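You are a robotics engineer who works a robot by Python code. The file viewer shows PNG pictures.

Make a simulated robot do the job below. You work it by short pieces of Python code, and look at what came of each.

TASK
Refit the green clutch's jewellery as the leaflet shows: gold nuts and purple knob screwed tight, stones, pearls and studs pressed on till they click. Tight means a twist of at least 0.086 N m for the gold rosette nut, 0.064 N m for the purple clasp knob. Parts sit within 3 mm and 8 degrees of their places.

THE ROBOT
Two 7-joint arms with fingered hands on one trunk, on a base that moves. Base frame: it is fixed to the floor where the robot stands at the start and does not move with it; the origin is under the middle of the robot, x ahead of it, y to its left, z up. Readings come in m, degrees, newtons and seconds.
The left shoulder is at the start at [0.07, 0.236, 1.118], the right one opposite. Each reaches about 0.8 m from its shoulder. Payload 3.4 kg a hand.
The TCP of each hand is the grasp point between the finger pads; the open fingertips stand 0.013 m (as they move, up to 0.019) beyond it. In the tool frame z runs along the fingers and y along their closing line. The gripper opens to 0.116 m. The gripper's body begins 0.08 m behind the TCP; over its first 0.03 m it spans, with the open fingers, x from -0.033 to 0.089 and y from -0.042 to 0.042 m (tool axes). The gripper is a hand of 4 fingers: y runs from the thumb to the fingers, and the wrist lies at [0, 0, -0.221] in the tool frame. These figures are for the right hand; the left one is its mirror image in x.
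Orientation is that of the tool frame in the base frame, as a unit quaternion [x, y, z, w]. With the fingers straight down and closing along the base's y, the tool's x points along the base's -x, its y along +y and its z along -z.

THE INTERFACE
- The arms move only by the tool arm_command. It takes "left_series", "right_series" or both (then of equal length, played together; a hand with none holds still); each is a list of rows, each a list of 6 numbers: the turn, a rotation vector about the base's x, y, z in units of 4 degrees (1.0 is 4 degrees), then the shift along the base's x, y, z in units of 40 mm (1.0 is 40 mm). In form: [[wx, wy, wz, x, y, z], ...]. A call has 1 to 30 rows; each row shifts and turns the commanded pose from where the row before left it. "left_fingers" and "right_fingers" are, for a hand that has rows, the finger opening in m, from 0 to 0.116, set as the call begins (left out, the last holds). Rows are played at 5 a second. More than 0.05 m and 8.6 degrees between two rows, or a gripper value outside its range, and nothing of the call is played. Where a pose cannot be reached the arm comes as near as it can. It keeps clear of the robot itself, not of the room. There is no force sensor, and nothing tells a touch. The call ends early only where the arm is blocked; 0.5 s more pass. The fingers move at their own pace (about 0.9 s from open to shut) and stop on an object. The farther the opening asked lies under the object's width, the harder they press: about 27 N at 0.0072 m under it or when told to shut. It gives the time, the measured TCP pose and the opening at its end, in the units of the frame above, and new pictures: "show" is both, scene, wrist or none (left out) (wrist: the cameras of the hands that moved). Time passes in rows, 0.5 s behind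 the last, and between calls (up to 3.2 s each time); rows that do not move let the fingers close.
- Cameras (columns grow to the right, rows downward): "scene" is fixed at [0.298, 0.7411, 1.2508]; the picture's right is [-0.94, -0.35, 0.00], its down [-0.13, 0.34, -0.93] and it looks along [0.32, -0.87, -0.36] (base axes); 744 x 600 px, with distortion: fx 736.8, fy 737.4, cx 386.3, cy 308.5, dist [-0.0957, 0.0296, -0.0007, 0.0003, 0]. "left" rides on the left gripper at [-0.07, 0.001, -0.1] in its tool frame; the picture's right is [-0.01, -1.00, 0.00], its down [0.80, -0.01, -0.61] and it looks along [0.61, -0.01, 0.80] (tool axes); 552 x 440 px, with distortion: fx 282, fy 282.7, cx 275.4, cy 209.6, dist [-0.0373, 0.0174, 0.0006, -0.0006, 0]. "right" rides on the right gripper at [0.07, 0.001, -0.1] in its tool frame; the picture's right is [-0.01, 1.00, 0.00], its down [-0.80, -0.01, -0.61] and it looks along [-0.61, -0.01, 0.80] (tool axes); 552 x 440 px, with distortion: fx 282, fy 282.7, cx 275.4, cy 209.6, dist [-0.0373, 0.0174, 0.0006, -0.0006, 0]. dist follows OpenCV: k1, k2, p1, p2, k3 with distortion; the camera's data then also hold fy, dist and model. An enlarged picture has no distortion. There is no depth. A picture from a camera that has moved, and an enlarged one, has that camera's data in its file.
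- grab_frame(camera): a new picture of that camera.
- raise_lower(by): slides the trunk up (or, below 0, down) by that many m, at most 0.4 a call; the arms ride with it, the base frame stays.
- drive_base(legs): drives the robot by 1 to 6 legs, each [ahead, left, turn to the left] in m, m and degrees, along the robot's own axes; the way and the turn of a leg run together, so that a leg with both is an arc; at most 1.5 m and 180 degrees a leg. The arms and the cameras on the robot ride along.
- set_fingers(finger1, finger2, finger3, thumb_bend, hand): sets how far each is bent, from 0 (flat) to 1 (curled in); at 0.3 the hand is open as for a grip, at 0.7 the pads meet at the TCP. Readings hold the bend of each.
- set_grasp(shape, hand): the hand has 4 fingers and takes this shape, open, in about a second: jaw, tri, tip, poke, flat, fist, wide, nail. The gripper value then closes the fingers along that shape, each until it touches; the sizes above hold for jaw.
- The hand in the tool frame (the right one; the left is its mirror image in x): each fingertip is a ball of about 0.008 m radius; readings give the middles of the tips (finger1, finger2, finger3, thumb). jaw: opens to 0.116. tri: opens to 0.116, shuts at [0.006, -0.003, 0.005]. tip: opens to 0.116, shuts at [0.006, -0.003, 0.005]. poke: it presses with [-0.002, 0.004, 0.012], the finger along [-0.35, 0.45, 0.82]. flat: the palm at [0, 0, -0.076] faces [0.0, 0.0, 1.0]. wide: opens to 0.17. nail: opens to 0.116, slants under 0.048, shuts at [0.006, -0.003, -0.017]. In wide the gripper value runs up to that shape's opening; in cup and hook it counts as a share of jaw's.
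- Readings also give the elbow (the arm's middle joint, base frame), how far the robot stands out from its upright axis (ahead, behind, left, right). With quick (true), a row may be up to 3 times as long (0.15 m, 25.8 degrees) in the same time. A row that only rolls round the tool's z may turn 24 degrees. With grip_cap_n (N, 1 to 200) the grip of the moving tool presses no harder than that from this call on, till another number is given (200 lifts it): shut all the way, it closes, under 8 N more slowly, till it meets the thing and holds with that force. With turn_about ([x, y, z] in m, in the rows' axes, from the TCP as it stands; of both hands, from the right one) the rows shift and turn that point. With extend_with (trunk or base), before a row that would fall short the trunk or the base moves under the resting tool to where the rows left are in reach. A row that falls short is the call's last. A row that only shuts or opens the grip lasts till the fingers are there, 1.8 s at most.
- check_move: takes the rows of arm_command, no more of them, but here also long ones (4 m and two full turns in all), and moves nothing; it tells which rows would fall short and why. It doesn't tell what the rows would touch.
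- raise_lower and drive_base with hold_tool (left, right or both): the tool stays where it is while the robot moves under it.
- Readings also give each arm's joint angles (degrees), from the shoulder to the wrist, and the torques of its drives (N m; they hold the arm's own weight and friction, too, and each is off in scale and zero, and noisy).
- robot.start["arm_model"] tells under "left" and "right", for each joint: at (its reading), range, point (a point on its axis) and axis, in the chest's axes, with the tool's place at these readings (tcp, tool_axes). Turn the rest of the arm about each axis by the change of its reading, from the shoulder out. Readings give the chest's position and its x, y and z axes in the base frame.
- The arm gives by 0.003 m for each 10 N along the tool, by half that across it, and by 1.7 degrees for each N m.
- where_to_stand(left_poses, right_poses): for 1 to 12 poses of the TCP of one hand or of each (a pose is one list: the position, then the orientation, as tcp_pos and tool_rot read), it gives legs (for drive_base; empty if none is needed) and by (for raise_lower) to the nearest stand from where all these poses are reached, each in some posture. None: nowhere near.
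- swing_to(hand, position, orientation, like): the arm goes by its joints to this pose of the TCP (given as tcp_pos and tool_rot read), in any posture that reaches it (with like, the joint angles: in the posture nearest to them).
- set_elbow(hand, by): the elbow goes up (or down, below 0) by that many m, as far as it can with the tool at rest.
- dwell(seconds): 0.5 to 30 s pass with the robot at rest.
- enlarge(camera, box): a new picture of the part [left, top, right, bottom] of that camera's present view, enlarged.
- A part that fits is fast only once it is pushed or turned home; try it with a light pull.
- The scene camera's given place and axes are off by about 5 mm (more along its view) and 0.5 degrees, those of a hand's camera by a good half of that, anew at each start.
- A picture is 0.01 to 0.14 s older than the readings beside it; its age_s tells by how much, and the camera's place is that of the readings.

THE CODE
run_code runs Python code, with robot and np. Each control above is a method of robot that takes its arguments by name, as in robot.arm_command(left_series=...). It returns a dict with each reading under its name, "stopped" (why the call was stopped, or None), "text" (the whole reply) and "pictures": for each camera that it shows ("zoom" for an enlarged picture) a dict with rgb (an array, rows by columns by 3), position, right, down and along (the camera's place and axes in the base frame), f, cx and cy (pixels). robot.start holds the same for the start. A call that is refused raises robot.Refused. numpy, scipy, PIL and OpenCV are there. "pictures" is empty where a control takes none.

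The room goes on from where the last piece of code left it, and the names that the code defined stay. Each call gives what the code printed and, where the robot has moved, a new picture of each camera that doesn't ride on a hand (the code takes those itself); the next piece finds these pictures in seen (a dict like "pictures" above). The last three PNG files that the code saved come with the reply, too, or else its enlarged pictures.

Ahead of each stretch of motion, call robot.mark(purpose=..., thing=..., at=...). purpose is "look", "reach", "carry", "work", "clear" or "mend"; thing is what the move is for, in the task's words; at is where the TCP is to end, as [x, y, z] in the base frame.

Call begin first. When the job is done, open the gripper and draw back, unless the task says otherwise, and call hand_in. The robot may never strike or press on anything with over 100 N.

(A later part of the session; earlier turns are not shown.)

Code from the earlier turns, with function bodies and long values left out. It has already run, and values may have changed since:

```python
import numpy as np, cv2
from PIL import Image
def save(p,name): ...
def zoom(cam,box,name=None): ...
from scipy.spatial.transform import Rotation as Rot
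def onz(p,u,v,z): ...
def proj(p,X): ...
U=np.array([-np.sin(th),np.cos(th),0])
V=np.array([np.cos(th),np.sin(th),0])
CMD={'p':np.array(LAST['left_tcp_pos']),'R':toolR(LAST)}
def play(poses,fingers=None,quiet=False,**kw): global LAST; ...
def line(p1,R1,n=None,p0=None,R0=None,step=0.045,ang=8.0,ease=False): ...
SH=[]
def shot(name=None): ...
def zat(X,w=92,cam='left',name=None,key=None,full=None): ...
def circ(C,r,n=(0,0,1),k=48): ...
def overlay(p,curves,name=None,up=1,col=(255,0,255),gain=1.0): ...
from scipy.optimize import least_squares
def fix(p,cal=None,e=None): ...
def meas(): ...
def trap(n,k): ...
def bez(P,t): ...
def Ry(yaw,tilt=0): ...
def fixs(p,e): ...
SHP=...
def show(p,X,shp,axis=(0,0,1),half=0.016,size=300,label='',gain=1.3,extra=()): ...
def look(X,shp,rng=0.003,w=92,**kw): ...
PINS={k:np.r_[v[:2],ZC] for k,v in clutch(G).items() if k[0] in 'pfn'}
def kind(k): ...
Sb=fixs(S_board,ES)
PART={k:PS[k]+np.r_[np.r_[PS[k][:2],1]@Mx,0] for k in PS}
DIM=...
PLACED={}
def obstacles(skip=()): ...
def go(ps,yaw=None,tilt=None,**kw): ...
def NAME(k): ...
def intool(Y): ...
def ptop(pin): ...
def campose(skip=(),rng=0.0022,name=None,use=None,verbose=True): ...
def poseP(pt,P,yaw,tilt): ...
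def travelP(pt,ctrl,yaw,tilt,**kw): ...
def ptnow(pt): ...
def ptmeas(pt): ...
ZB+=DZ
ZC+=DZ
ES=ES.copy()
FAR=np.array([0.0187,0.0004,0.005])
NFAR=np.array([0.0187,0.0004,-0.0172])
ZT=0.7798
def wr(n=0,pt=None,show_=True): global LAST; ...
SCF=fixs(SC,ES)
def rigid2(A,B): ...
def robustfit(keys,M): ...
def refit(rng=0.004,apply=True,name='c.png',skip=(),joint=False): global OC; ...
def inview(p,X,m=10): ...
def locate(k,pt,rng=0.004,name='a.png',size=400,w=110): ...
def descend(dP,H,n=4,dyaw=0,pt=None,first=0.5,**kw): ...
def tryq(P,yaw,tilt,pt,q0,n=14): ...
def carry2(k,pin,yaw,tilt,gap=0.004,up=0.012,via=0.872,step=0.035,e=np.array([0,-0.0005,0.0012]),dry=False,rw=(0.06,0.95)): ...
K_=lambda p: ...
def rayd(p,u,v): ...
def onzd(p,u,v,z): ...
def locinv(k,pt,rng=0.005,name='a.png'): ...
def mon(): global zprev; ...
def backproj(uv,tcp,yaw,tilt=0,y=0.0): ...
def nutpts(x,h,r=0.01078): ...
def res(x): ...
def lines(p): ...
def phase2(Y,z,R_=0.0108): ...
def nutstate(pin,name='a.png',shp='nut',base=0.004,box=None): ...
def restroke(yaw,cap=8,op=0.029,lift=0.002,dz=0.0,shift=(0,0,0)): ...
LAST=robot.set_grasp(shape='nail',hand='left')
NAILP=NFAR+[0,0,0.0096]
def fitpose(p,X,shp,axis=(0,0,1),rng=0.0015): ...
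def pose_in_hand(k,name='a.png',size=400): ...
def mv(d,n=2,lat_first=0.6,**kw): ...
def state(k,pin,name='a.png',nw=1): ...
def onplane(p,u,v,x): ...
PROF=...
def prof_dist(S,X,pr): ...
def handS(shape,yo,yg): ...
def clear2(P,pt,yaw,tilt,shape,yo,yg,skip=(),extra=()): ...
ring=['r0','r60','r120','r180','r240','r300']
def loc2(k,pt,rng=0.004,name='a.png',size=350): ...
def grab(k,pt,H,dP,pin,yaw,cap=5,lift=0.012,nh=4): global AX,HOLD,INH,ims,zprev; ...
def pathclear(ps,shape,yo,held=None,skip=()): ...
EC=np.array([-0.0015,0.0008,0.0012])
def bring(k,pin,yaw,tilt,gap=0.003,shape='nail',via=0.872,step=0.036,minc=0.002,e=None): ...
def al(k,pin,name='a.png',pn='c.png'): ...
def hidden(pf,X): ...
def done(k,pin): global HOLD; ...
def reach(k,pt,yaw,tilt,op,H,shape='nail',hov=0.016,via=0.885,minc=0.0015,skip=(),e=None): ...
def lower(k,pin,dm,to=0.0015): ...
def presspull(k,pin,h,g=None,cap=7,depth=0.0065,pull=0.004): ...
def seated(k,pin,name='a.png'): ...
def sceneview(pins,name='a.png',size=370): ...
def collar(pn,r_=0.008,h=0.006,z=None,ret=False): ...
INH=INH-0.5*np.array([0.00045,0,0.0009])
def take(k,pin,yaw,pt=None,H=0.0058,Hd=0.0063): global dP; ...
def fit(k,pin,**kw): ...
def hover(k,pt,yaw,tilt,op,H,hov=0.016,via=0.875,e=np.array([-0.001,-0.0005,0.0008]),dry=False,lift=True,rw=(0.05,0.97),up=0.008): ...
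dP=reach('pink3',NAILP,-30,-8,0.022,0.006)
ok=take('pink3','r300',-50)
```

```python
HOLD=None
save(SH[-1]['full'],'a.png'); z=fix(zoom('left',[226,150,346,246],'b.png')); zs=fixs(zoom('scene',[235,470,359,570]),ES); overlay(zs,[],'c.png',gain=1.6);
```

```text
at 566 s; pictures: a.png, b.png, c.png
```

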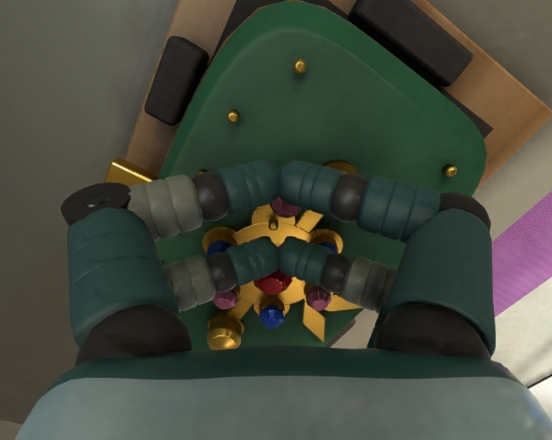

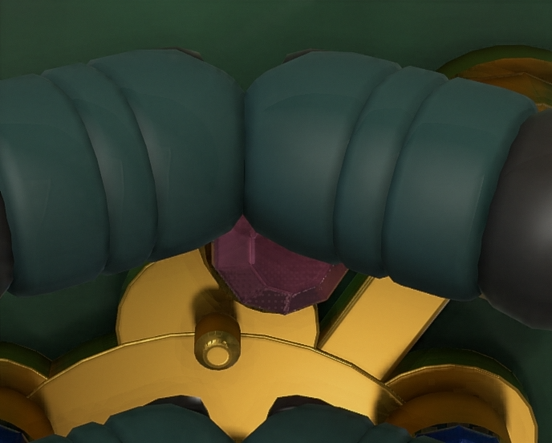

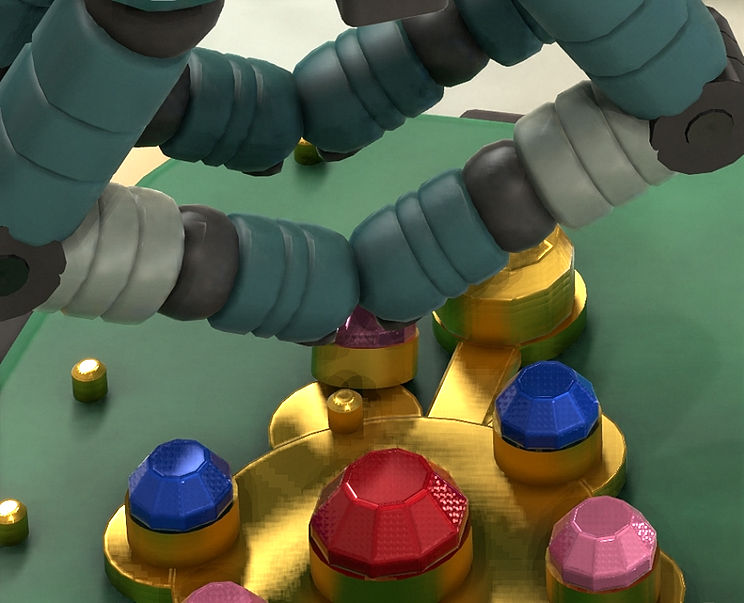

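```python
shot(); T_,n=campose(skip=['clasp','r300','blue3','red','pink1','pink2'])
def fixT(z,T_):
    z=dict(z); o=np.array(z['position']); z['position']=T_(o)
    for k_ in('right','down','along'): z[k_]=T_(o+np.array(z[k_]))-T_(o)
    z['_c']={}; return z
zh=fixT(z,T_); zs['_c']={}
# collar's near bottom and top edge in the scene picture
shp=SHP['stone']; best=[]
def mk(x):
    ax=np.array([x[3],x[4],1.0]); ax/=np.linalg.norm(ax); return PINS['r300']+x[:3]*1e-3,ax
ptsB=np.array([(313,377),(325,384),(345,388),(370,389),(395,386),(412,380)],float); ptsT=np.array([(335,346),(360,349),(385,348),(405,343),(417,336)],float)
ptsG=np.array([(213,250),(214,272),(246,308),(288,315),(328,298),(347,268)],float)
def cd(p,X,ax,r_,h,pts):
    f=np.cross(ax,[1,0,0]); f/=np.linalg.norm(f); s=np.cross(ax,f); t=np.linspace(0,2*np.pi,720); q=proj(p,X+ax*h+r_*(np.cos(t)[:,None]*f+np.sin(t)[:,None]*s))
    return np.linalg.norm(pts[:,None]-q[None],axis=2).min(1)
def res(x):
    X,ax=mk(x); return np.r_[cd(zs,X,ax,.008,0,ptsB),cd(zs,X,ax,.008,.006,ptsT),cd(zh,X,ax,.0078,.008,ptsG)]
for x0 in ([3,-15,-2,0.1,-0.25],[3,-13,0,0,0],[5,-20,-4,0,0]):
    s=least_squares(res,np.array(x0,float),diff_step=1e-2,x_scale=[1,1,1,.1,.1]); X,ax=mk(s.x); print(np.round(s.x,2),round(s.cost,1),np.degrees(np.arccos(ax[2])),np.degrees(np.arctan2(ax[1],ax[0]))); best.append((s.cost,X,ax))
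c,X,ax=min(best,key=lambda b:b[0])
Image.fromarray(np.hstack([show(zs,X,shp,axis=ax,size=450),show(zh,X,shp,axis=ax,size=450)])).save('a.png')
```

```text
cam corr mm [ 0.01 -0.78 -0.04] mrad [-0.1 -0.2  2.6] pins {'p5': 0.16, 'fR': 0.08, 'nR': 0.3}
[  3.86 -12.54  -1.35   0.08  -0.41] 13.6 22.6598349210095 -79.26319408828677
[  3.88 -12.6   -1.33   0.07  -0.4 ] 13.5 22.264249801215737 -79.4508448640692
[  3.87 -12.52  -1.34   0.08  -0.41] 13.6 22.77880199799272 -79.56225774150661
at 566 s; pictures: a.png
```

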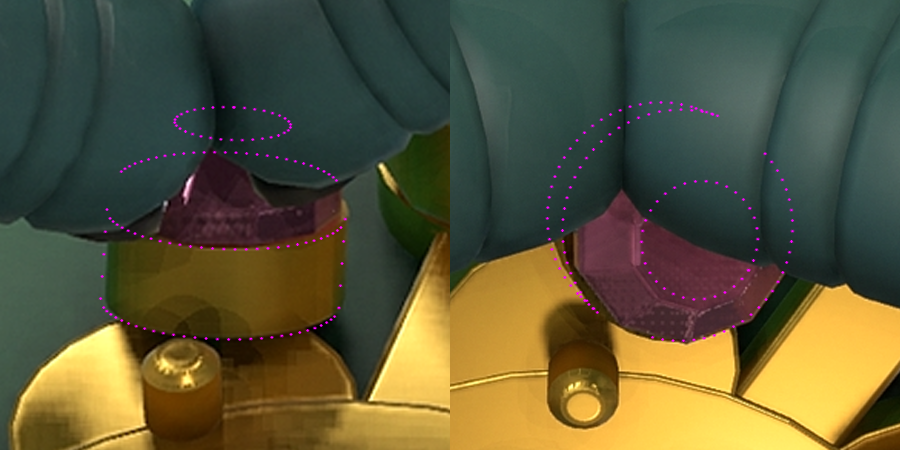

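```python
XL,AXL=X.copy(),ax.copy()
def Rlean(ax):
    w=np.cross([0,0,1],ax); return Rot.from_rotvec(w/np.linalg.norm(w)*np.arccos(ax[2])).as_matrix()
def clearR(P,pt,R,shape,yo,yg,skip=()):
    p=P-R@pt; H=handS(shape,yo,yg); S=p+H[:,:3]@R.T; out=[]
    for k,X,r_,h in obstacles(skip):
        if np.linalg.norm((X-P)[:2])>0.1: continue
        pr=PROF[kind(k)] if (k in PART) else [(0,0),(r_,0),(r_,h),(0,h)]
        out.append((round(float(np.min(prof_dist(S,X,pr)-H[:,3]))*1e3,1),k))
    out.append((round(float(np.min(S[:,2]-H[:,3])-ZC)*1e3,1),'clutch'))
    inr=np.linalg.norm(S[:,:2]-PINS['rc'][:2],axis=1)<0.043
    if inr.any(): out.append((round(float(np.min((S[:,2]-H[:,3])[inr])-ZC-0.004)*1e3,1),'rosette'))
    return sorted(out)[:3]
for y in range(0,100,10): print(y,clearR(XL+AXL*0.0055,NAILP,Rlean(AXL)@Ry(y,-8),'nail',0.018,0.011,skip=['pink3']))
```

```text
0 [(-6.9, 'nutA'), (-0.2, 'clutch'), (0.0, 'p5')]
10 [(-3.9, 'nutA'), (-0.7, 'clutch'), (-0.1, 'p5')]
20 [(-1.4, 'nutA'), (-0.9, 'clutch'), (3.6, 'r300')]
30 [(-0.9, 'clutch'), (0.5, 'nutA'), (4.1, 'r300')]
40 [(-0.6, 'clutch'), (2.2, 'fR'), (2.5, 'nutA')]
50 [(-0.1, 'clutch'), (3.7, 'fR'), (4.4, 'rosette')]
60 [(0.6, 'clutch'), (3.2, 'nutA'), (3.8, 'rosette')]
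70 [(1.4, 'nutA'), (1.5, 'clutch'), (3.1, 'rosette')]
80 [(-0.5, 'nutA'), (2.6, 'clutch'), (2.9, 'rosette')]
90 [(-2.7, 'nutA'), (3.8, 'clutch'), (4.1, 'rosette')]
at 566 s; pictures: none, as the robot has not moved
```

```python
def leanax(deg,az): return np.array([np.sin(np.radians(deg))*np.cos(np.radians(az)),np.sin(np.radians(deg))*np.sin(np.radians(az)),np.cos(np.radians(deg))])
RP=Rlean(leanax(16,-79.5))@Ry(55,-8); print(clearR(XL+AXL*0.0055,NAILP,RP,'nail',0.017,0.011,skip=['pink3']))
PART['pink3']=XL.copy()
def arcR(pt,P1,R1,up,n,rw=(0.15,0.9),R0=None):
    P0=ptnow(pt); R0=CMD['R']; w=Rot.from_matrix(R1@R0.T).as_rotvec(); out=[]
    for a in trap(n,1):
        b=np.clip((a-rw[0])/(rw[1]-rw[0]),0,1); R=Rot.from_rotvec(w*b).as_matrix()@R0
        out.append((bez([P0,P0+[0,0,up],P1+[0,0,up*0.6],P1],a)-R@pt,R))
    return out
P1=XL+AXL*0.0055+leanax(8,-79.5)*0.020-EC
ps=arcR(NAILP,P1,RP,0.016,11); print(pathclear(ps,'nail',0.017))
robot.mark(purpose='mend',thing='pink stone',at=[float(x) for x in XL+AXL*0.0055-RP@NAILP])
if pathclear(ps,'nail',0.017)[0]>0.002:
    r=go(ps,55,-8,fingers=0.018,quick=True)
    shot('c.png'); T_,n=campose(skip=['clasp','r300','blue1','blue2','blue3','red','pink1','pink2'])
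    zh=fixT(fix(zat(XL+AXL*0.006,w=110,full=fix(SH[-1]['full']))),T_); zs=fixs(zoom('scene',[235,470,359,570]),ES); zs['_c']={}
    Image.fromarray(np.hstack([show(zs,XL,shp,axis=AXL,size=450),show(zh,XL,shp,axis=AXL,size=450)])).save('a.png')
```

```text
[(2.3, 'clutch'), (3.8, 'rosette'), (4.0, 'r300')]
(0.0082, 'blue2', 1)
t 568.5 tcp [0.5696, 0.2796, 0.8611] err mm [-0.5  2.6  4. ] rot err [ 0.36  0.17 -0.03] yaw 52.0 open 0.0176 stop None
   q [99.9, 119.7, -105.4, 109.3, -119.5, 87.3, -25.7] tau [0.18, -2.32, 5.57, -0.13, -0.27, 0.23, 0.13] elb z 1.093 chest z 1.1211
cam corr mm [-0.72 -0.52 -0.28] mrad [ 0.1 -0.   1.7] pins {'p2': 0.01, 'p3': 0.14, 'p4': 0.13, 'nL': 0.05, 'nR': 0.28}
at 568 s; pictures: scene, c.png, a.png
```

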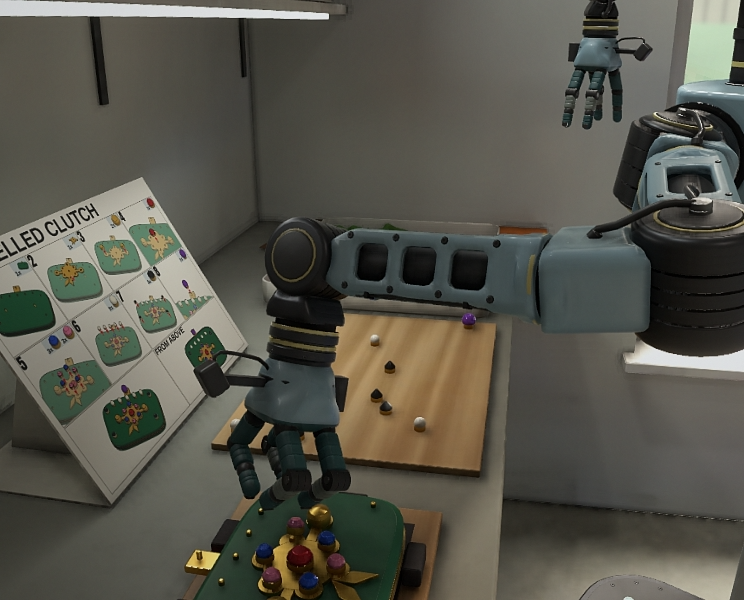

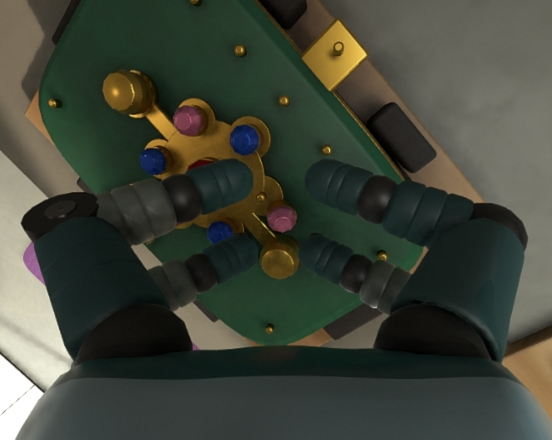

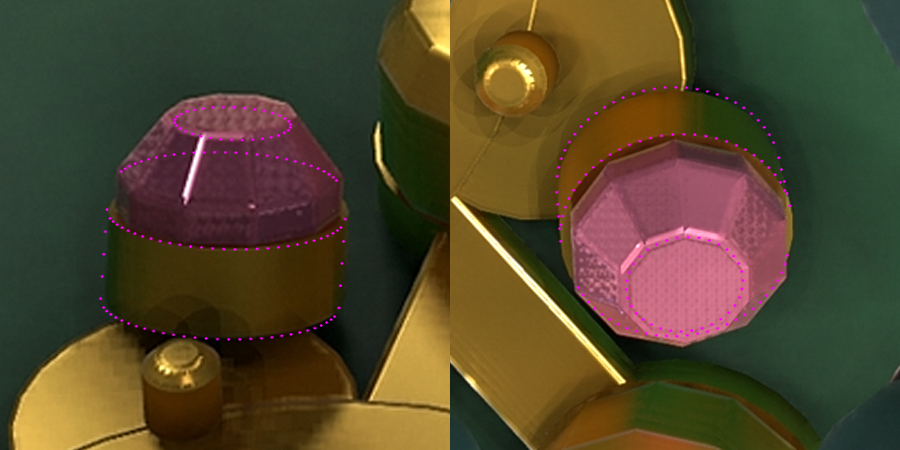

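```python
TG=XL+AXL*0.0052; d=TG-T_(ptmeas(NAILP)); print(np.round(d*1e3,1))
axd=leanax(8,-79.5); along=axd*(d@axd); lat=(d-along)*0.85; p0=CMD['p'].copy()
ps=[(p0+lat*min(1,a*3)+along*a,CMD['R']) for a in trap(4,1)]
r=play(ps)
shot('c.png'); T_,n=campose(skip=['clasp','r300','blue1','blue2','blue3','red','pink1','pink2']); d=TG-T_(ptmeas(NAILP)); print('to go',np.round(d*1e3,1),'in tool',np.round(CMD['R'].T@d*1e3,1),LAST['left_fingertips'])
zh=fixT(fix(zat(XL+AXL*0.006,w=110,full=fix(SH[-1]['full']))),T_); zs=fixs(zoom('scene',[235,470,359,570]),ES); zs['_c']={}
Image.fromarray(np.hstack([show(zs,XL,shp,axis=AXL,size=450,half=0.024),show(zh,XL,shp,axis=AXL,size=450,half=0.024)])).save('a.png')
```

```text
[ -0.3   3.7 -22.2]
t 569.6 tcp [0.5679, 0.2807, 0.8393] err mm [-1.8  0.1  4.4] rot err [ 0.34  0.18 -0.08] yaw 52.0 open 0.0176 stop None
   q [98.6, 119.0, -108.6, 107.8, -120.2, 83.0, -24.5] tau [-0.16, -1.35, 5.37, -0.04, -0.21, 0.09, 0.02] elb z 1.0974 chest z 1.1211
cam corr mm [-0.94 -0.64  0.6 ] mrad [-0.1  0.2  0.2] pins {'p2': 0.1, 'p3': 0.09}
to go [0.5 0.  0.8] in tool [-0.6 -0.2 -0.7] [[-0.0188, 0.0171, -0.0174], [0.019, 0.0166, -0.0173], [0.0194, -0.0175, -0.0166], [-0.0187, -0.0169, -0.0174]]
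at 570 s; pictures: scene, c.png, a.png
```

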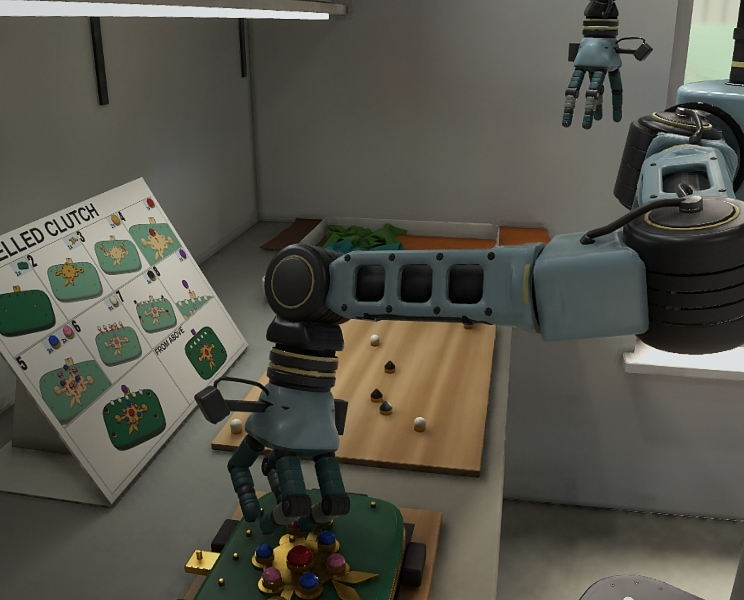

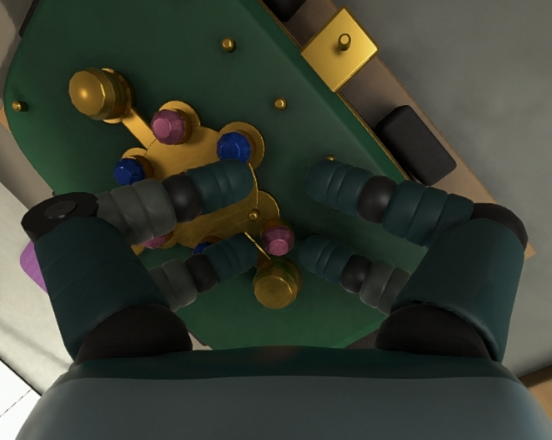

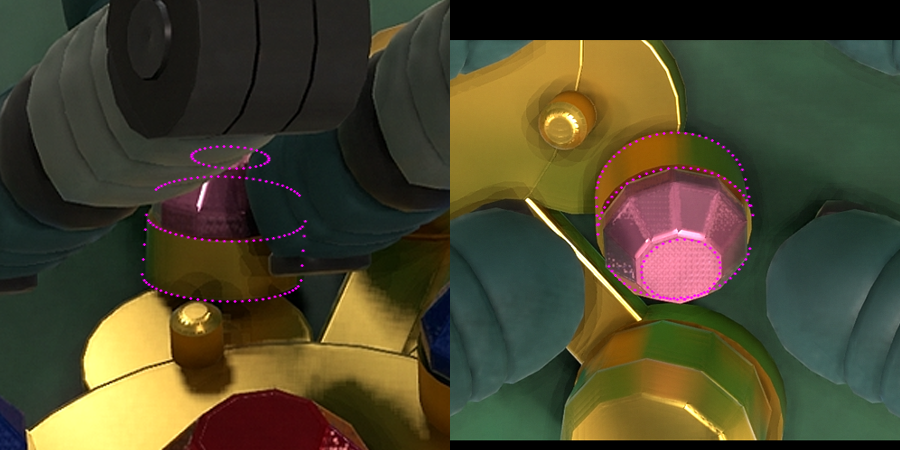

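```python
ps=line(CMD['p']+[0.0004,0,0.0004],CMD['R'],n=1)
r=play(ps+[ps[-1]]*3,fingers=0.0,grip_cap_n=5); print(r['left_fingertips'])
ims=[];zprev=None; mon()
def pose_in_hand(k,name='a.png',size=400,ax0=None):
    shot(); tp,Rt=meas(); a0=np.array([0,0,1.0]) if ax0 is None else Rt@ax0
    Y,sc,z=look(tp+Rt@INH,SHP[kind(k)],rng=0.002,w=110,axis=a0); Yf,ax,scf=fitpose(z,Y,SHP[kind(k)],axis=a0); a=Rt.T@ax
    print(k,'in tool',np.round(intool(Yf)*1e3,2),'axis in tool (deg x,y)',np.round(np.degrees(np.arcsin(a[:2])),1),'world lean',np.round(np.degrees(np.arcsin(ax[:2])),1),'score',round(scf,2),'first score',round(sc,2))
    if name: Image.fromarray(show(z,Yf,SHP[kind(k)],axis=ax,size=size,label=k)).save(name)
    return intool(Yf),a,z
INH=np.array([0.0195,0.0003,-0.002]); I,AX,z=pose_in_hand('pink3',ax0=CMD['R'].T@AXL); Image.fromarray(np.hstack(ims)).save('b.png')
```

```text
t 571.2 tcp [0.5682, 0.2813, 0.8396] err mm [-1.9  0.7  4.3] rot err [0.24 0.35 0.11] yaw 52.1 open 0.0006 stop None
   q [98.6, 119.0, -108.5, 107.8, -120.1, 83.1, -24.6] tau [0.68, -1.91, 5.41, 0.16, -0.19, 0.15, 0.05] elb z 1.0974 chest z 1.1211
[[-0.0183, 0.0064, -0.0183], [0.0195, 0.0103, -0.0167], [0.0194, -0.0093, -0.0168], [-0.0186, -0.0066, -0.018]]
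   t 571.2 drift None [  6.4 -18.3  10.3 -16.7  -9.3 -16.8  -6.6 -18. ]
pink3 in tool [18.99  0.47 -1.73] axis in tool (deg x,y) [-4.4 -2.1] world lean [  2.7 -20.2] score 0.49 first score 0.43
at 571 s; pictures: scene, a.png, b.png
```

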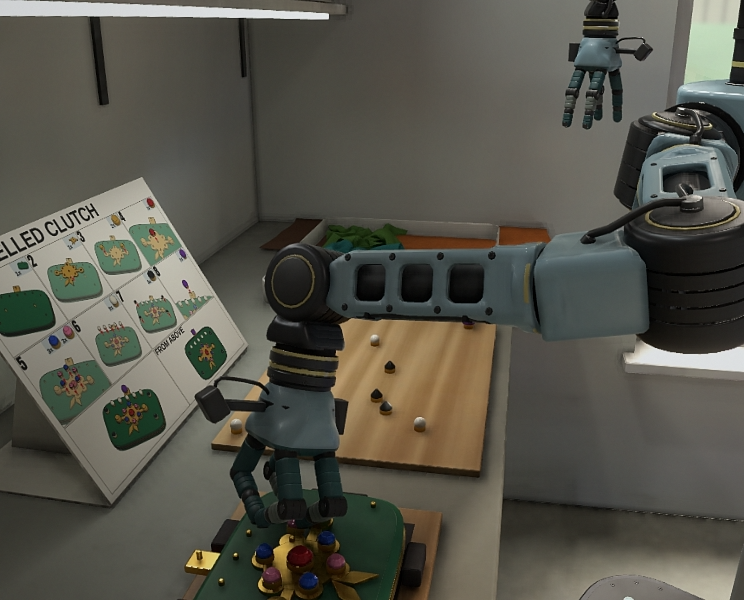

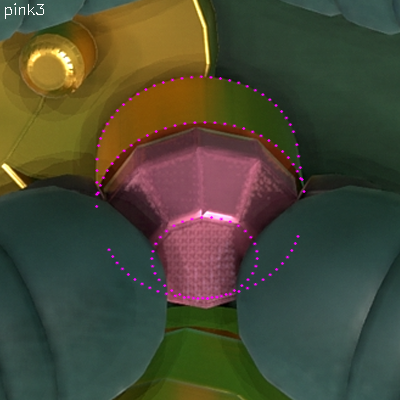

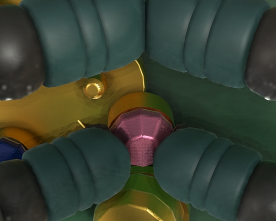

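```python
INH=I; HOLD='pink3'; p0=CMD['p'].copy()
robot.mark(purpose='carry',thing='pink stone',at=[float(x) for x in ptop('r300')-Ry(-50,-8)@INH])
r=play([(p0+np.array([0.001,0.001,0.014])*a,CMD['R']) for a in (0.3,0.7,1)]); print(r['left_fingertips']); mon(); Image.fromarray(np.hstack(ims)).save('b.png')
I,AX,z=pose_in_hand('pink3',ax0=AX)
```

```text
t 572.4 tcp [0.5699, 0.2828, 0.8528] err mm [-1.2  1.2  3.5] rot err [ 0.21  0.22 -0.02] yaw 52.1 open 0.0005 stop None
   q [99.7, 119.5, -106.3, 108.2, -119.7, 85.8, -26.1] tau [0.04, -2.55, 5.39, -0.25, -0.24, 0.13, 0.15] elb z 1.0912 chest z 1.1198
[[-0.0183, 0.0064, -0.0183], [0.0195, 0.0103, -0.0167], [0.0194, -0.0093, -0.0168], [-0.0186, -0.0066, -0.018]]
   t 572.4 drift (np.float64(-0.36), np.float64(-0.56), 0.673) [  6.4 -18.3  10.3 -16.7  -9.3 -16.8  -6.6 -18. ]
pink3 in tool [18.96  0.48 -1.49] axis in tool (deg x,y) [-3.5 -1.6] world lean [  1.7 -20.5] score 0.48 first score 0.45
at 572 s; pictures: scene, b.png, a.png
```

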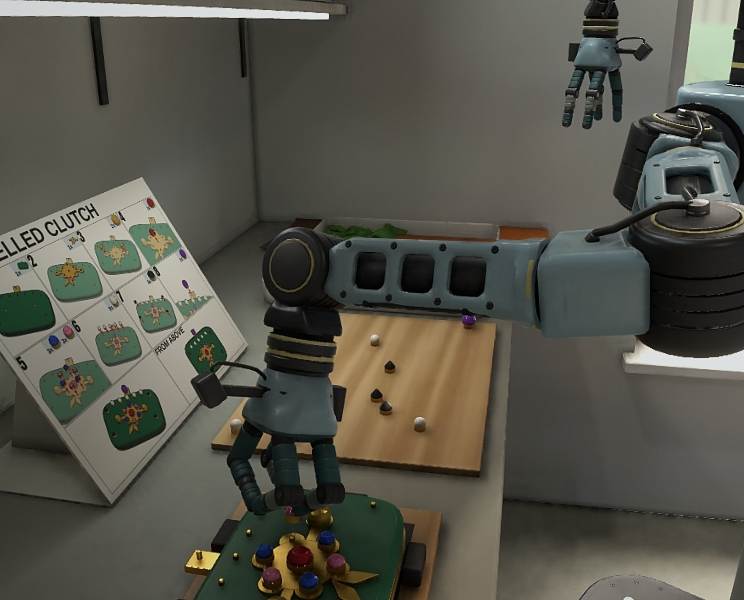

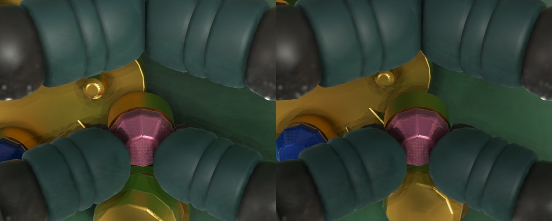

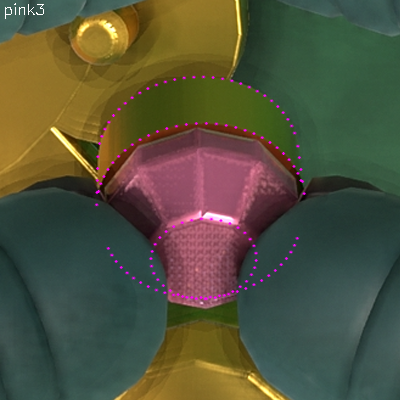

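```python
INH=I
for y in (-55,-50,-45,0,5,10): print(y,clearR(PINS['r300']+[0,0,0.004],NAILP,Ry(y,-5),'nail',0.011,0.011,skip=['pink3','r300']))
R1=Ry(-48,-5); ps=arcR(INH,ptop('r300')+[0,0,0.003]-np.array([-0.0005,0.0003,0.0015]),R1,0.016,17,rw=(0.05,0.9)); c=pathclear(ps,'nail',0.011,'pink3',['r300']); print(c)
if c[0]>0.002:
    r=go(ps,-48,-5)
    if r is not None: print(r['left_fingertips']); dm=al('pink3','r300')
```

```text
-55 [(3.1, 'nutA'), (3.6, 'rosette'), (3.9, 'blue1')]
-50 [(3.6, 'rosette'), (4.9, 'blue1'), (5.0, 'blue2')]
-45 [(3.6, 'rosette'), (4.1, 'blue2'), (6.0, 'blue1')]
0 [(1.9, 'nutA'), (3.6, 'rosette'), (4.6, 'red')]
5 [(2.5, 'nutA'), (3.5, 'red'), (3.6, 'rosette')]
10 [(2.5, 'red'), (3.4, 'nutA'), (3.6, 'rosette')]
(0.0096, 'nutA', 9)
t 576.2 tcp [0.5654, 0.2649, 0.8456] err mm [0.1 1.1 3.1] rot err [-0.14  0.04  0.05] yaw -47.9 open 0.0005 stop None
   q [99.5, 120.6, -103.6, 94.0, -90.9, 82.1, -146.2] tau [-0.32, -1.6, 5.43, 0.0, 0.07, -0.1, -0.01] elb z 1.096 chest z 1.1207
[[-0.0183, 0.0064, -0.0183], [0.0195, 0.0103, -0.0167], [0.0194, -0.0093, -0.0168], [-0.0186, -0.0066, -0.018]]
cam corr mm [ 0.23  0.12 -0.79] mrad [-0.4 -0.5  1.1] pins {'p5': 0.25, 'fR': 0.11, 'nR': 0.32, 'blue3': 0.12, 'pink1': 0.55}
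in hand change [-0.04 -0.19  0.  ] sc 0.58 | part - pin top [-1.96 -1.48  3.07] free [-1.73 -1.71  3.53]
at 576 s; pictures: scene, c.png, a.png
```

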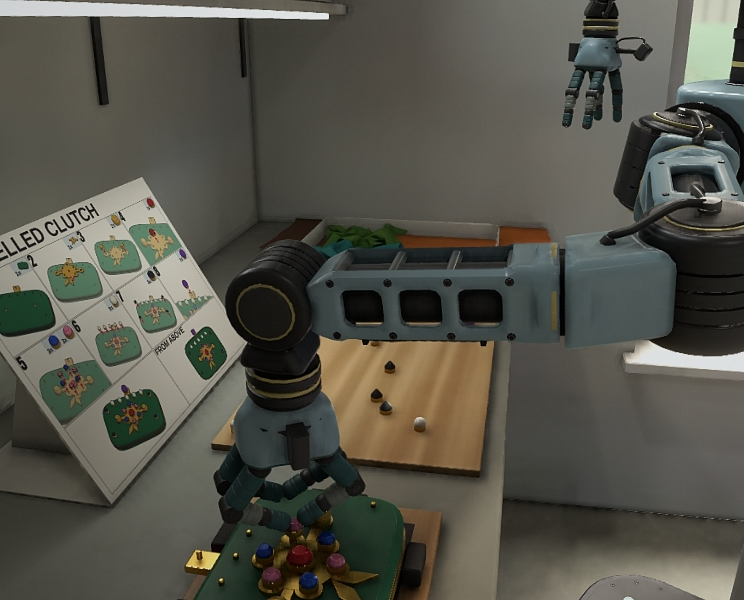

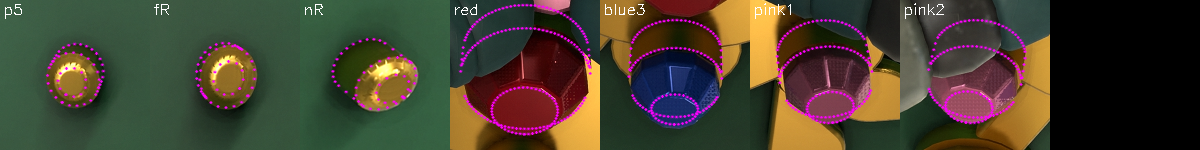

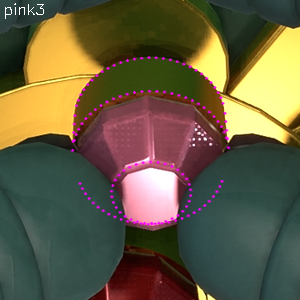

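```python
gap=fit('pink3','r300')
```

```text
n 3 part-seat mm [0.37 0.37 2.5 ] lean [-1.   0.3] sc 0.6 | on axis gap 2.7 lat -0.48 | in hand change [-0.38 -0.12 -0.2 ] | hand says [0.22 0.72 2.27]
   tips [[19.5, 10.3, -16.7], [19.4, -9.3, -16.8]]
   force on world N [ 0.1  0.2 -0.9] twist -0.043 +- 0.04
pressed:
n 3 part-seat mm [-0.5   0.67 -0.6 ] lean [0.2 2.9] sc 0.53 | on axis gap 1.09 lat -0.35 | in hand change [ 0.77  0.42 -0.66] | hand says [-0.26 -0.22 -1.19]
   tips [[18.9, 11.0, -18.1], [19.5, -9.5, -17.3]]
   force on world N [-1.6 -1.3 -8. ] twist 0.071 +- 0.04
pulled:
n 3 gap 0.31 lat -0.05 sc 0.48 hand is up 3.6 tips [ 7.9 -6.6]
at 579 s; pictures: scene, b.png, a.png
```

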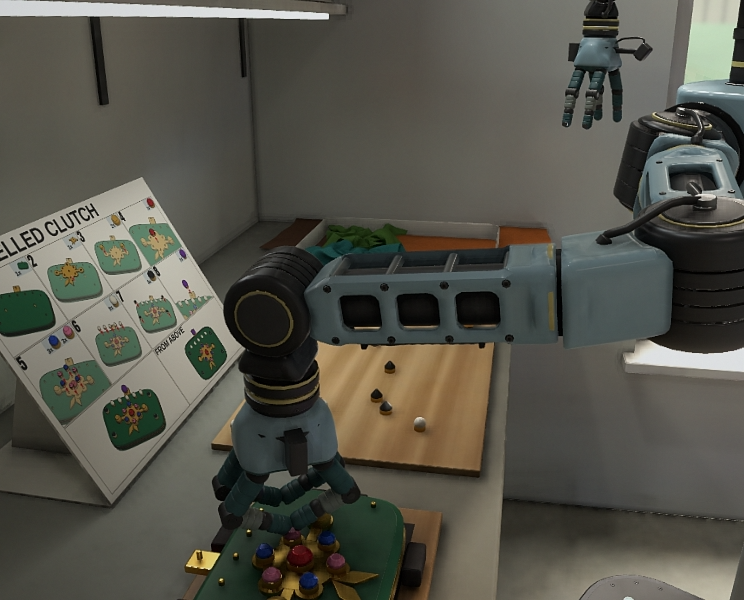

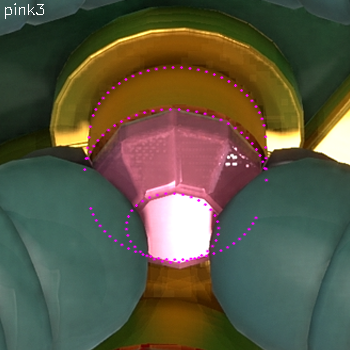

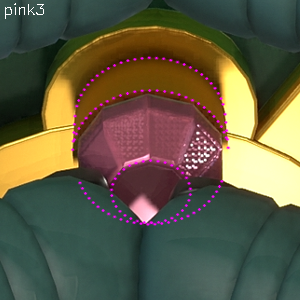

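```python
done('pink3','r300')
M=refit(joint=True,skip=('r120','r180','r240','r60','r0','r300','p5','fR','p4'),apply=False)
Image.fromarray(np.hstack([collar(p) for p in ('r0','r300','r240','r180')])).save('b.png')
zs=fixs(zoom('scene',[235,490,359,590]),ES); overlay(zs,[],'a.png',gain=1.6);
```

```text
all shift mm [-0.06 -0.01] turn -0.06 {'p1': 0.16, 'p2': 0.13, 'p3': 0.07, 'nR': 0.21, 'rc': 0.42}
at 579 s; pictures: c.png, b.png, a.png
```

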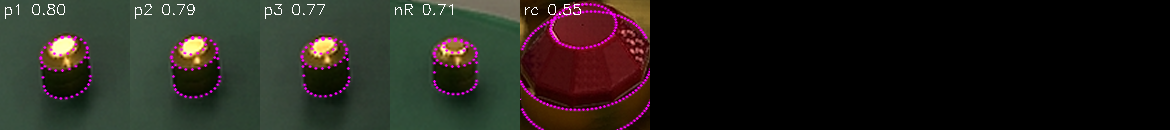

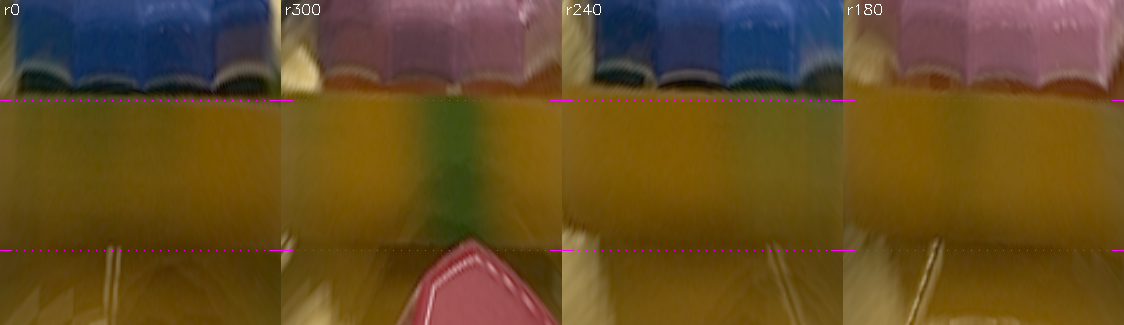

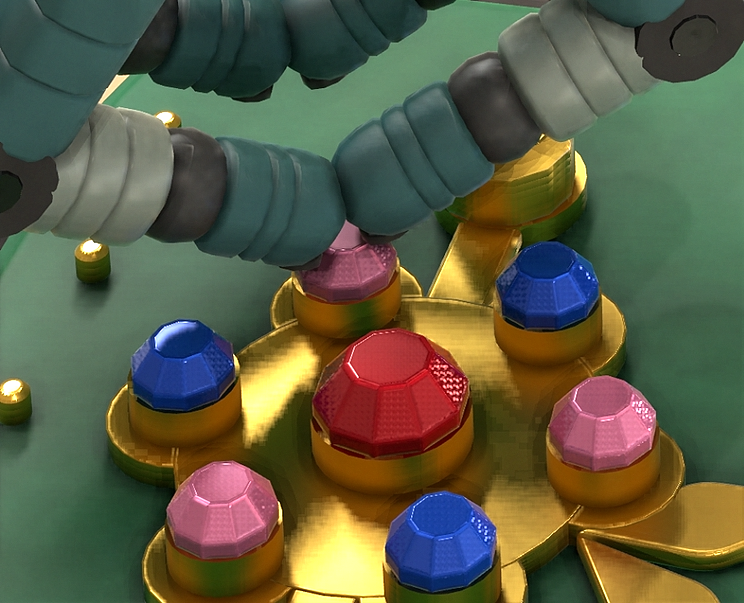

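```python
def obstacles(skip=()):
    o=[(k,X,)+DIM[kind(k)] for k,X in PART.items() if k not in skip and k not in PLACED]
    o+=[(k,X,)+DIM[kind(k)] for k,(X,_) in PLACED.items() if k not in skip]
    used={pn for _,pn in PLACED.values()}
    o+=[(k,X,.0025,.0122 if k in('sL','sR') else .008 if k=='clasp' else .005) for k,X in PINS.items() if k not in used and k not in skip]
    o+=[('petal',PINS[k]-[0,0,0.004]+(PINS[k]-PINS['rc'])/0.031*0.0,.0125,.004) for k in ring if 'petal' not in skip]
    for (u0,v0),(u1,v1) in (((205,313),(293,319)),((182,351),(274,356))):
        a,b=onz(Sb,u0,v0,ZB)+[-.003,.003,0],onz(Sb,u1,v1,ZB)+[-.003,.003,0]
        o+=[('rail',a+(b-a)*t,.003,.007) for t in np.linspace(0.05,0.95,9)]
    return o
PP=['p1','p2','p3','p4','p5']
for shape,pt in (('nail',NFAR),('jaw',FAR)):
    print(shape); placed=[]
    for pn in ['p3','p2','p1','p4','p5']:
        ex=[('pearl1',PINS[q],.0074,.0164) for q in placed]
        print(' ',pn,[(y,round(float(clear2(PINS[pn]+[0,0,0.0105],pt,y,-8,shape,0.0175,0.014,skip=placed+[pn],extra=ex)[0])*1e3,1)) for y in range(-80,131,15)]); placed.append(pn)
    for k in ['pearl1','pearl2','pearl3','pearl4','pearl5']:
        print(' ',k,[(y,round(clear2(PART[k]+[0,0,0.011],pt,y,-8,shape,0.021,0.014,skip=[k])[0]*1e3)) for y in range(-80,200,20)])
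```

```text
nail
  p3 [(-80, -9.0), (-65, -8.1), (-50, -3.7), (-35, 0.1), (-20, 3.3), (-5, 3.7), (10, 2.9), (25, 3.7), (40, 4.1), (55, 1.1), (70, -2.6), (85, -6.6), (100, -9.0), (115, -6.7), (130, -5.2)]
  p2 [(-80, -5.8), (-65, -6.2), (-50, -3.5), (-35, -1.3), (-20, -2.4), (-5, -3.1), (10, -6.7), (25, -4.5), (40, 0.8), (55, 6.9), (70, 3.2), (85, 0.9), (100, -2.0), (115, -1.1), (130, 2.4)]
  p1 [(-80, -5.8), (-65, -6.2), (-50, -3.5), (-35, 1.3), (-20, 2.6), (-5, -3.1), (10, -6.7), (25, -4.5), (40, 0.8), (55, 6.9), (70, 12.0), (85, 4.7), (100, 0.7), (115, 0.6), (130, 0.6)]
  p4 [(-80, -2.8), (-65, 0.7), (-50, 3.1), (-35, 7.0), (-20, 1.0), (-5, -4.1), (10, -6.1), (25, -2.8), (40, -2.5), (55, -2.4), (70, -3.6), (85, -6.3), (100, -5.8), (115, -8.5), (130, -8.5)]
  p5 [(-80, 0.9), (-65, 4.4), (-50, 12.1), (-35, 7.0), (-20, 1.0), (-5, -4.1), (10, -6.1), (25, -2.8), (40, 2.6), (55, 1.6), (70, -3.6), (85, -6.3), (100, -5.8), (115, -6.2), (130, -3.5)]
  pearl1 [(-80, 70), (-60, 79), (-40, 75), (-20, 60), (0, 41), (20, 27), (40, 27), (60, 22), (80, 30), (100, 37), (120, 42), (140, 39), (160, 33), (180, 23)]
  pearl2 [(-80, 30), (-60, 29), (-40, 21), (-20, 12), (0, 6), (20, 6), (40, 7), (60, -1), (80, -1), (100, 0), (120, 0), (140, -1), (160, 0), (180, 6)]
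  pearl3 [(-80, 5), (-60, 7), (-40, -1), (-20, -1), (0, -3), (20, -3), (40, -4), (60, -4), (80, -2), (100, 3), (120, 7), (140, 3), (160, -2), (180, -3)]
  pearl4 [(-80, 8), (-60, 16), (-40, 12), (-20, 14), (0, 23), (20, 35), (40, 43), (60, 36), (80, 20), (100, 13), (120, 16), (140, 12), (160, 16), (180, 11)]
  pearl5 [(-80, 7), (-60, 4), (-40, 5), (-20, 7), (0, 2), (20, 4), (40, 10), (60, 7), (80, 8), (100, 20), (120, 32), (140, 41), (160, 44), (180, 38)]
jaw
  p3 [(-80, -7.7), (-65, -6.7), (-50, -3.6), (-35, 0.1), (-20, 3.3), (-5, 3.8), (10, 4.7), (25, 3.8), (40, 4.3), (55, 1.1), (70, -2.3), (85, -5.1), (100, -6.9), (115, -5.7), (130, -5.2)]
  p2 [(-80, -5.8), (-65, -6.2), (-50, -3.5), (-35, 1.3), (-20, 3.7), (-5, 0.3), (10, -1.2), (25, -0.2), (40, 3.1), (55, 7.4), (70, 3.5), (85, 0.9), (100, 2.8), (115, 1.0), (130, 3.3)]
  p1 [(-80, -5.8), (-65, -6.2), (-50, -3.5), (-35, 1.3), (-20, 3.7), (-5, 0.3), (10, -1.2), (25, -0.2), (40, 3.1), (55, 7.4), (70, 12.0), (85, 5.2), (100, 0.8), (115, 0.7), (130, 0.8)]
  p4 [(-80, 2.8), (-65, 1.0), (-50, 3.3), (-35, 7.7), (-20, 3.6), (-5, 0.3), (10, -0.4), (25, 0.9), (40, 4.1), (55, 1.6), (70, -3.6), (85, -6.3), (100, -5.8), (115, -8.5), (130, -8.5)]
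  p5 [(-80, 0.8), (-65, 4.9), (-50, 12.1), (-35, 7.7), (-20, 3.6), (-5, 0.3), (10, -0.4), (25, 0.9), (40, 4.1), (55, 1.6), (70, -3.6), (85, -6.3), (100, -5.8), (115, -6.2), (130, -3.5)]
  pearl1 [(-80, 71), (-60, 79), (-40, 75), (-20, 65), (0, 56), (20, 49), (40, 51), (60, 46), (80, 40), (100, 38), (120, 42), (140, 39), (160, 37), (180, 42)]
  pearl2 [(-80, 31), (-60, 29), (-40, 22), (-20, 16), (0, 12), (20, 12), (40, 12), (60, 0), (80, -1), (100, 0), (120, 0), (140, -1), (160, 0), (180, 6)]
  pearl3 [(-80, 5), (-60, 7), (-40, -1), (-20, -1), (0, -3), (20, -3), (40, -4), (60, -4), (80, -2), (100, 3), (120, 7), (140, 3), (160, -2), (180, -3)]
  pearl4 [(-80, 10), (-60, 23), (-40, 22), (-20, 23), (0, 28), (20, 36), (40, 43), (60, 44), (80, 38), (100, 31), (120, 25), (140, 22), (160, 21), (180, 16)]
  pearl5 [(-80, 15), (-60, 5), (-40, 5), (-20, 8), (0, 3), (20, 7), (40, 19), (60, 21), (80, 21), (100, 26), (120, 33), (140, 41), (160, 44), (180, 38)]
at 579 s; pictures: none, as the robot has not moved
```

```python
a=onzd(SCF,110,505,ZT); b=onzd(SCF,247,346,ZT); print(a,b,a@V,a@U,b@V,b@U)
for y in (30,60,100):
    p,R=poseP(NFAR,PART['pearl4']+[0,0,0.011],y,-8); c=p+R@np.array([-0.085,0,-0.11]); print(y,np.round(c,3),round(c@V,3))
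print(LAST['left_fingertips'])
```

```text
[0.7954 0.2393 0.7798] [ 0.8725 -0.1769  0.7798] 0.8252490003774317 0.09464763059083443 0.8274312776852363 -0.32858988118293414
30 [0.816 0.117 0.907] 0.824
60 [0.783 0.15  0.907] 0.797
100 [0.723 0.161 0.907] 0.74
[[-0.0189, 0.0066, -0.019], [0.0187, 0.0079, -0.0187], [0.019, -0.0066, -0.0198], [-0.0193, -0.0056, -0.0186]]
at 579 s; pictures: none, as the robot has not moved
```

```python
dP=reach('pearl4',NFAR,45,-8,0.024,0.0108,hov=0.018,via=0.88,skip=['petal'])
if dP is not None: M=refit(joint=True,skip=('r120','r180','r240','r60','r0','r300','rc')); print(LAST['left_fingertips'])
```

```text
rows 16 clear (0.0022, 'blue2', 1)
t 582.8 tcp [0.7548, 0.0865, 0.8049] err mm [-0.1  0.4  3.7] rot err [0.18 0.26 0.03] yaw 45.0 open 0.0242 stop None
   q [87.8, 76.1, -104.4, 81.9, -96.1, 71.0, -19.0] tau [6.82, 0.41, 5.56, -0.57, -0.17, 0.0, 0.13] elb z 1.1099 chest z 1.1212
pearl4 moved [-0.3 -3.1  0. ] sc 0.63 pinch-part [-0.5  1.9 29.2] in tool [ -4.9   1.8 -28.8] (reading dz 0.1 size dz 1.0 )
all shift mm [-0.08 -0.05] turn -0.03 {'p1': 0.21, 'p2': 0.16, 'p3': 0.09, 'p4': 0.07, 'p5': 0.21, 'fR': 0.13, 'nR': 0.19}
[[-0.0189, 0.0192, -0.0176], [0.0185, 0.02, -0.0167], [0.0191, -0.0202, -0.0165], [-0.0191, -0.0199, -0.0168]]
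at 583 s; pictures: scene, a.png, c.png
```

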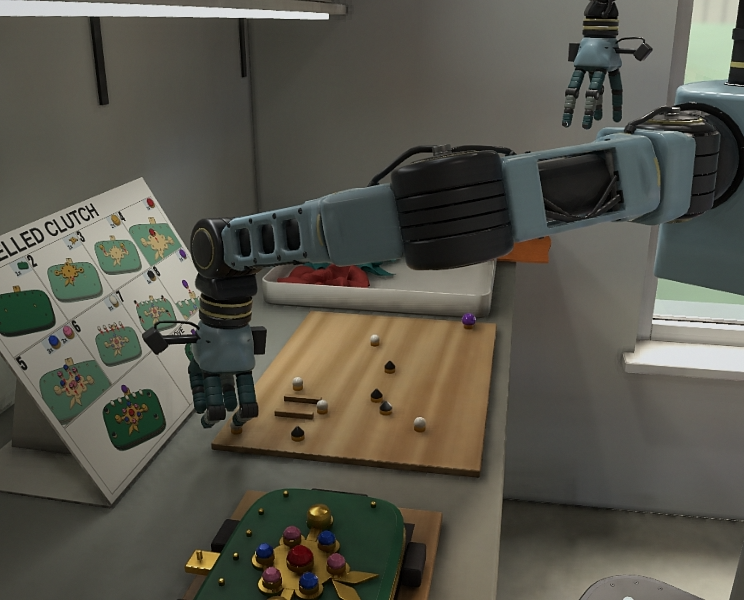

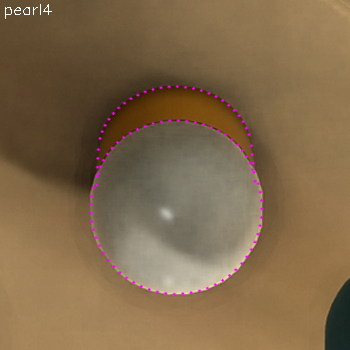

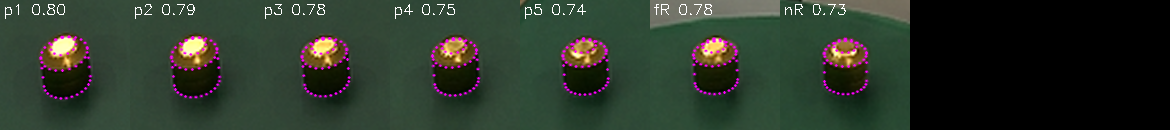

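```python
ok=take('pearl4','p3',20,pt=NFAR,H=0.0105,Hd=0.0113); print(ok)
```

```text
pearl4 moved [1.1 1.7 0. ] sc 0.64 pinch-part [-0.   0.1 10.4] in tool [ -1.5   0.2 -10.3] (reading dz 1.5 size dz -0.3 )
tips [[18.8, 12.8, -17.2], [19.5, -13.1, -17.2]]
pearl4 moved [-0.2 -0.6  0. ] sc 0.54 pinch-part [ 0.1  0.6 10.4] in tool [ -2.    0.4 -10.3] (reading dz 1.4 size dz -0.2 )
   t 585.8 drift None [  6.5 -19.6  12.8 -17.2 -13.1 -17.2  -6.3 -17.5]
   t 586.8 drift (np.int64(0), np.int64(20), 0.6648924350738525) [  6.5 -19.6  12.8 -17.2 -13.1 -17.2  -6.3 -17.5]
pearl4 in tool [20.56 -0.05 -6.81] axis in tool (deg x,y) [-6.   1.1] world lean [-2.  -0.7] score 0.55 first score 0.5
slip [-0.12 -0.06  0.13]
True
at 587 s; pictures: scene, b.png, a.png
```

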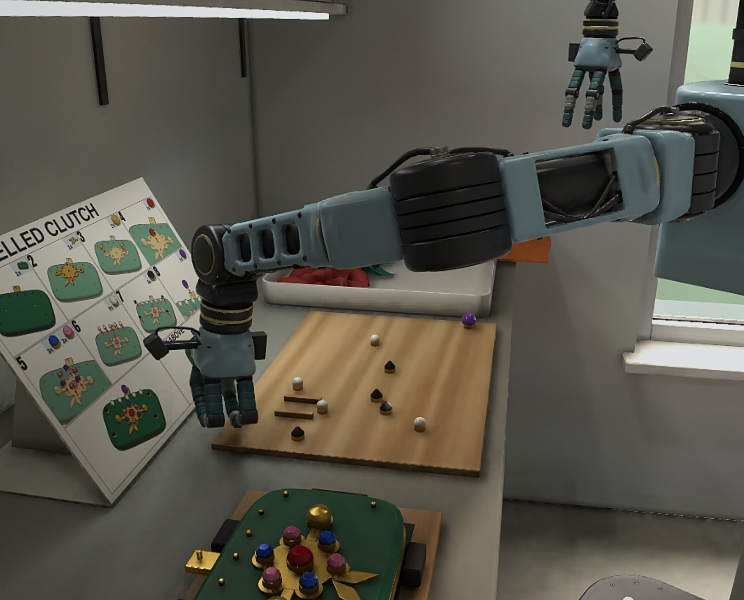

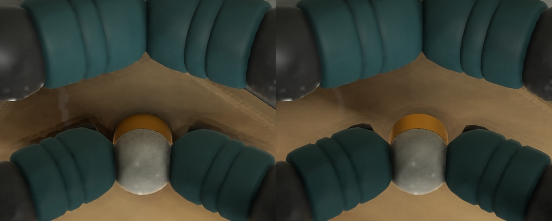

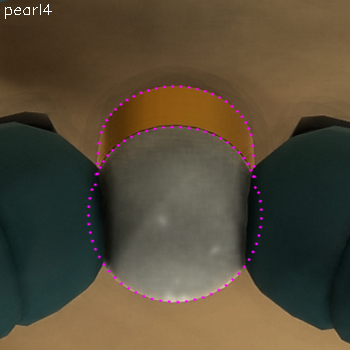

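```python
def bring(k,pin,yaw,tilt,gap=0.003,shape='nail',via=0.872,step=0.034,minc=0.002,e=None):
    e=EC if e is None else e
    ps=carry2(k,pin,yaw,tilt,gap=gap,up=0,via=via,step=step,e=e,dry=True); c=pathclear(ps,shape,0.0135 if kind(k)=='pearl' else 0.018 if kind(k)=='knob' else 0.011,k,[pin]); print('rows',len(ps),'clear',c)
    if c[0]<minc: return None
    r=carry2(k,pin,yaw,tilt,gap=gap,up=0,via=via,step=step,e=e)
    if r is None: return None
    t=np.array(r['left_fingertips'])*1e3; print(np.round(t[1:3],1).tolist())
    if t[1,1]-t[2,1]<17: print('LOST'); shot('a.png'); return None
    return al(k,pin)
EC=np.array([-0.0028,0.0003,0.0016])
dm=bring('pearl4','p3',20,-8)
```

```text
rows 13 clear (0.0064, 'clutch', 13)
t 590.0 tcp [0.609, 0.3232, 0.8385] err mm [-2.5  2.9  4.2] rot err [ 0.21 -0.    0.11] yaw 20.1 open 0.0027 stop None
   q [96.6, 112.1, -103.4, 79.9, -92.3, 74.3, -83.3] tau [1.16, -1.93, 5.74, -0.44, 0.05, -0.21, 0.0] elb z 1.0971 chest z 1.1134
[[18.8, 12.8, -17.2], [19.5, -13.1, -17.2]]
cam corr mm [0. 0. 0.] mrad [0. 0. 0.] pins {}
in hand change [ 0.1   0.13 -0.01] sc 0.56 | part - pin top [0.49 1.92 3.54] free [0.75 2.02 3.93]
at 590 s; pictures: scene, c.png, a.png
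```

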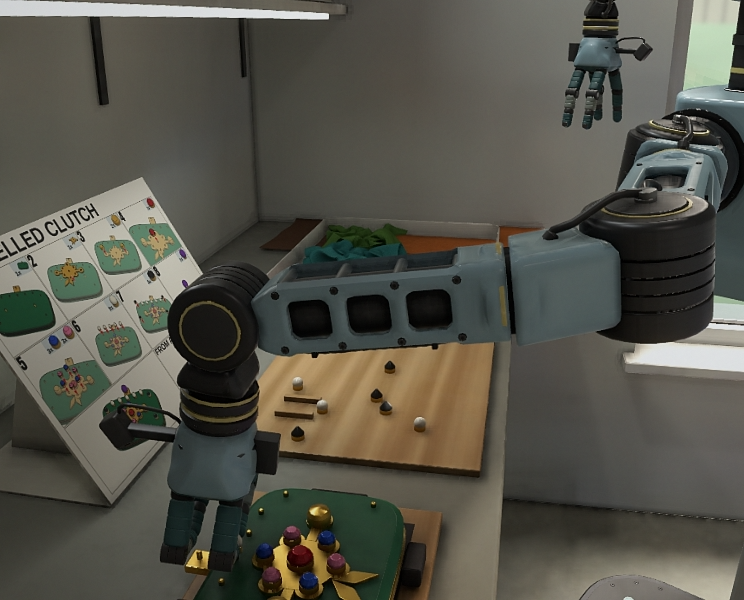

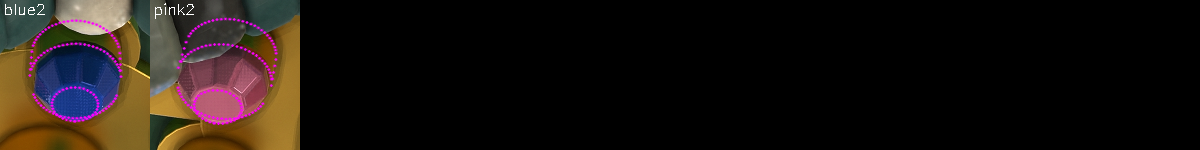

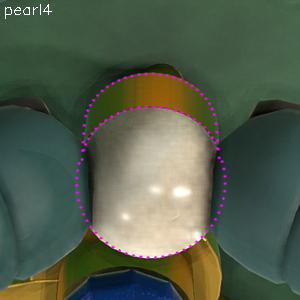

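```python
pf=fix(SH[-1]['full']); z=fix(zoom('left',[150,160,400,360])); 
overlay(z,[circ(PINS[p]+[0,0,0.0121],0.0041) for p in ring]+[circ(PINS['rc']+[0,0,0.014],0.0058)]+[circ(PINS[p],0.0025) for p in PP],'a.png',up=2,gain=1.2); save(SH[-1]['full'],'c.png')
zs=fixs(zoom('scene',[170,500,294,600]),ES); overlay(zs,[circ(PINS['p3'],0.0025),circ(PINS['p3']+[0,0,0.0085],0.007)],'b.png',gain=1.6);
```

```text
at 590 s; pictures: a.png, c.png, b.png
```

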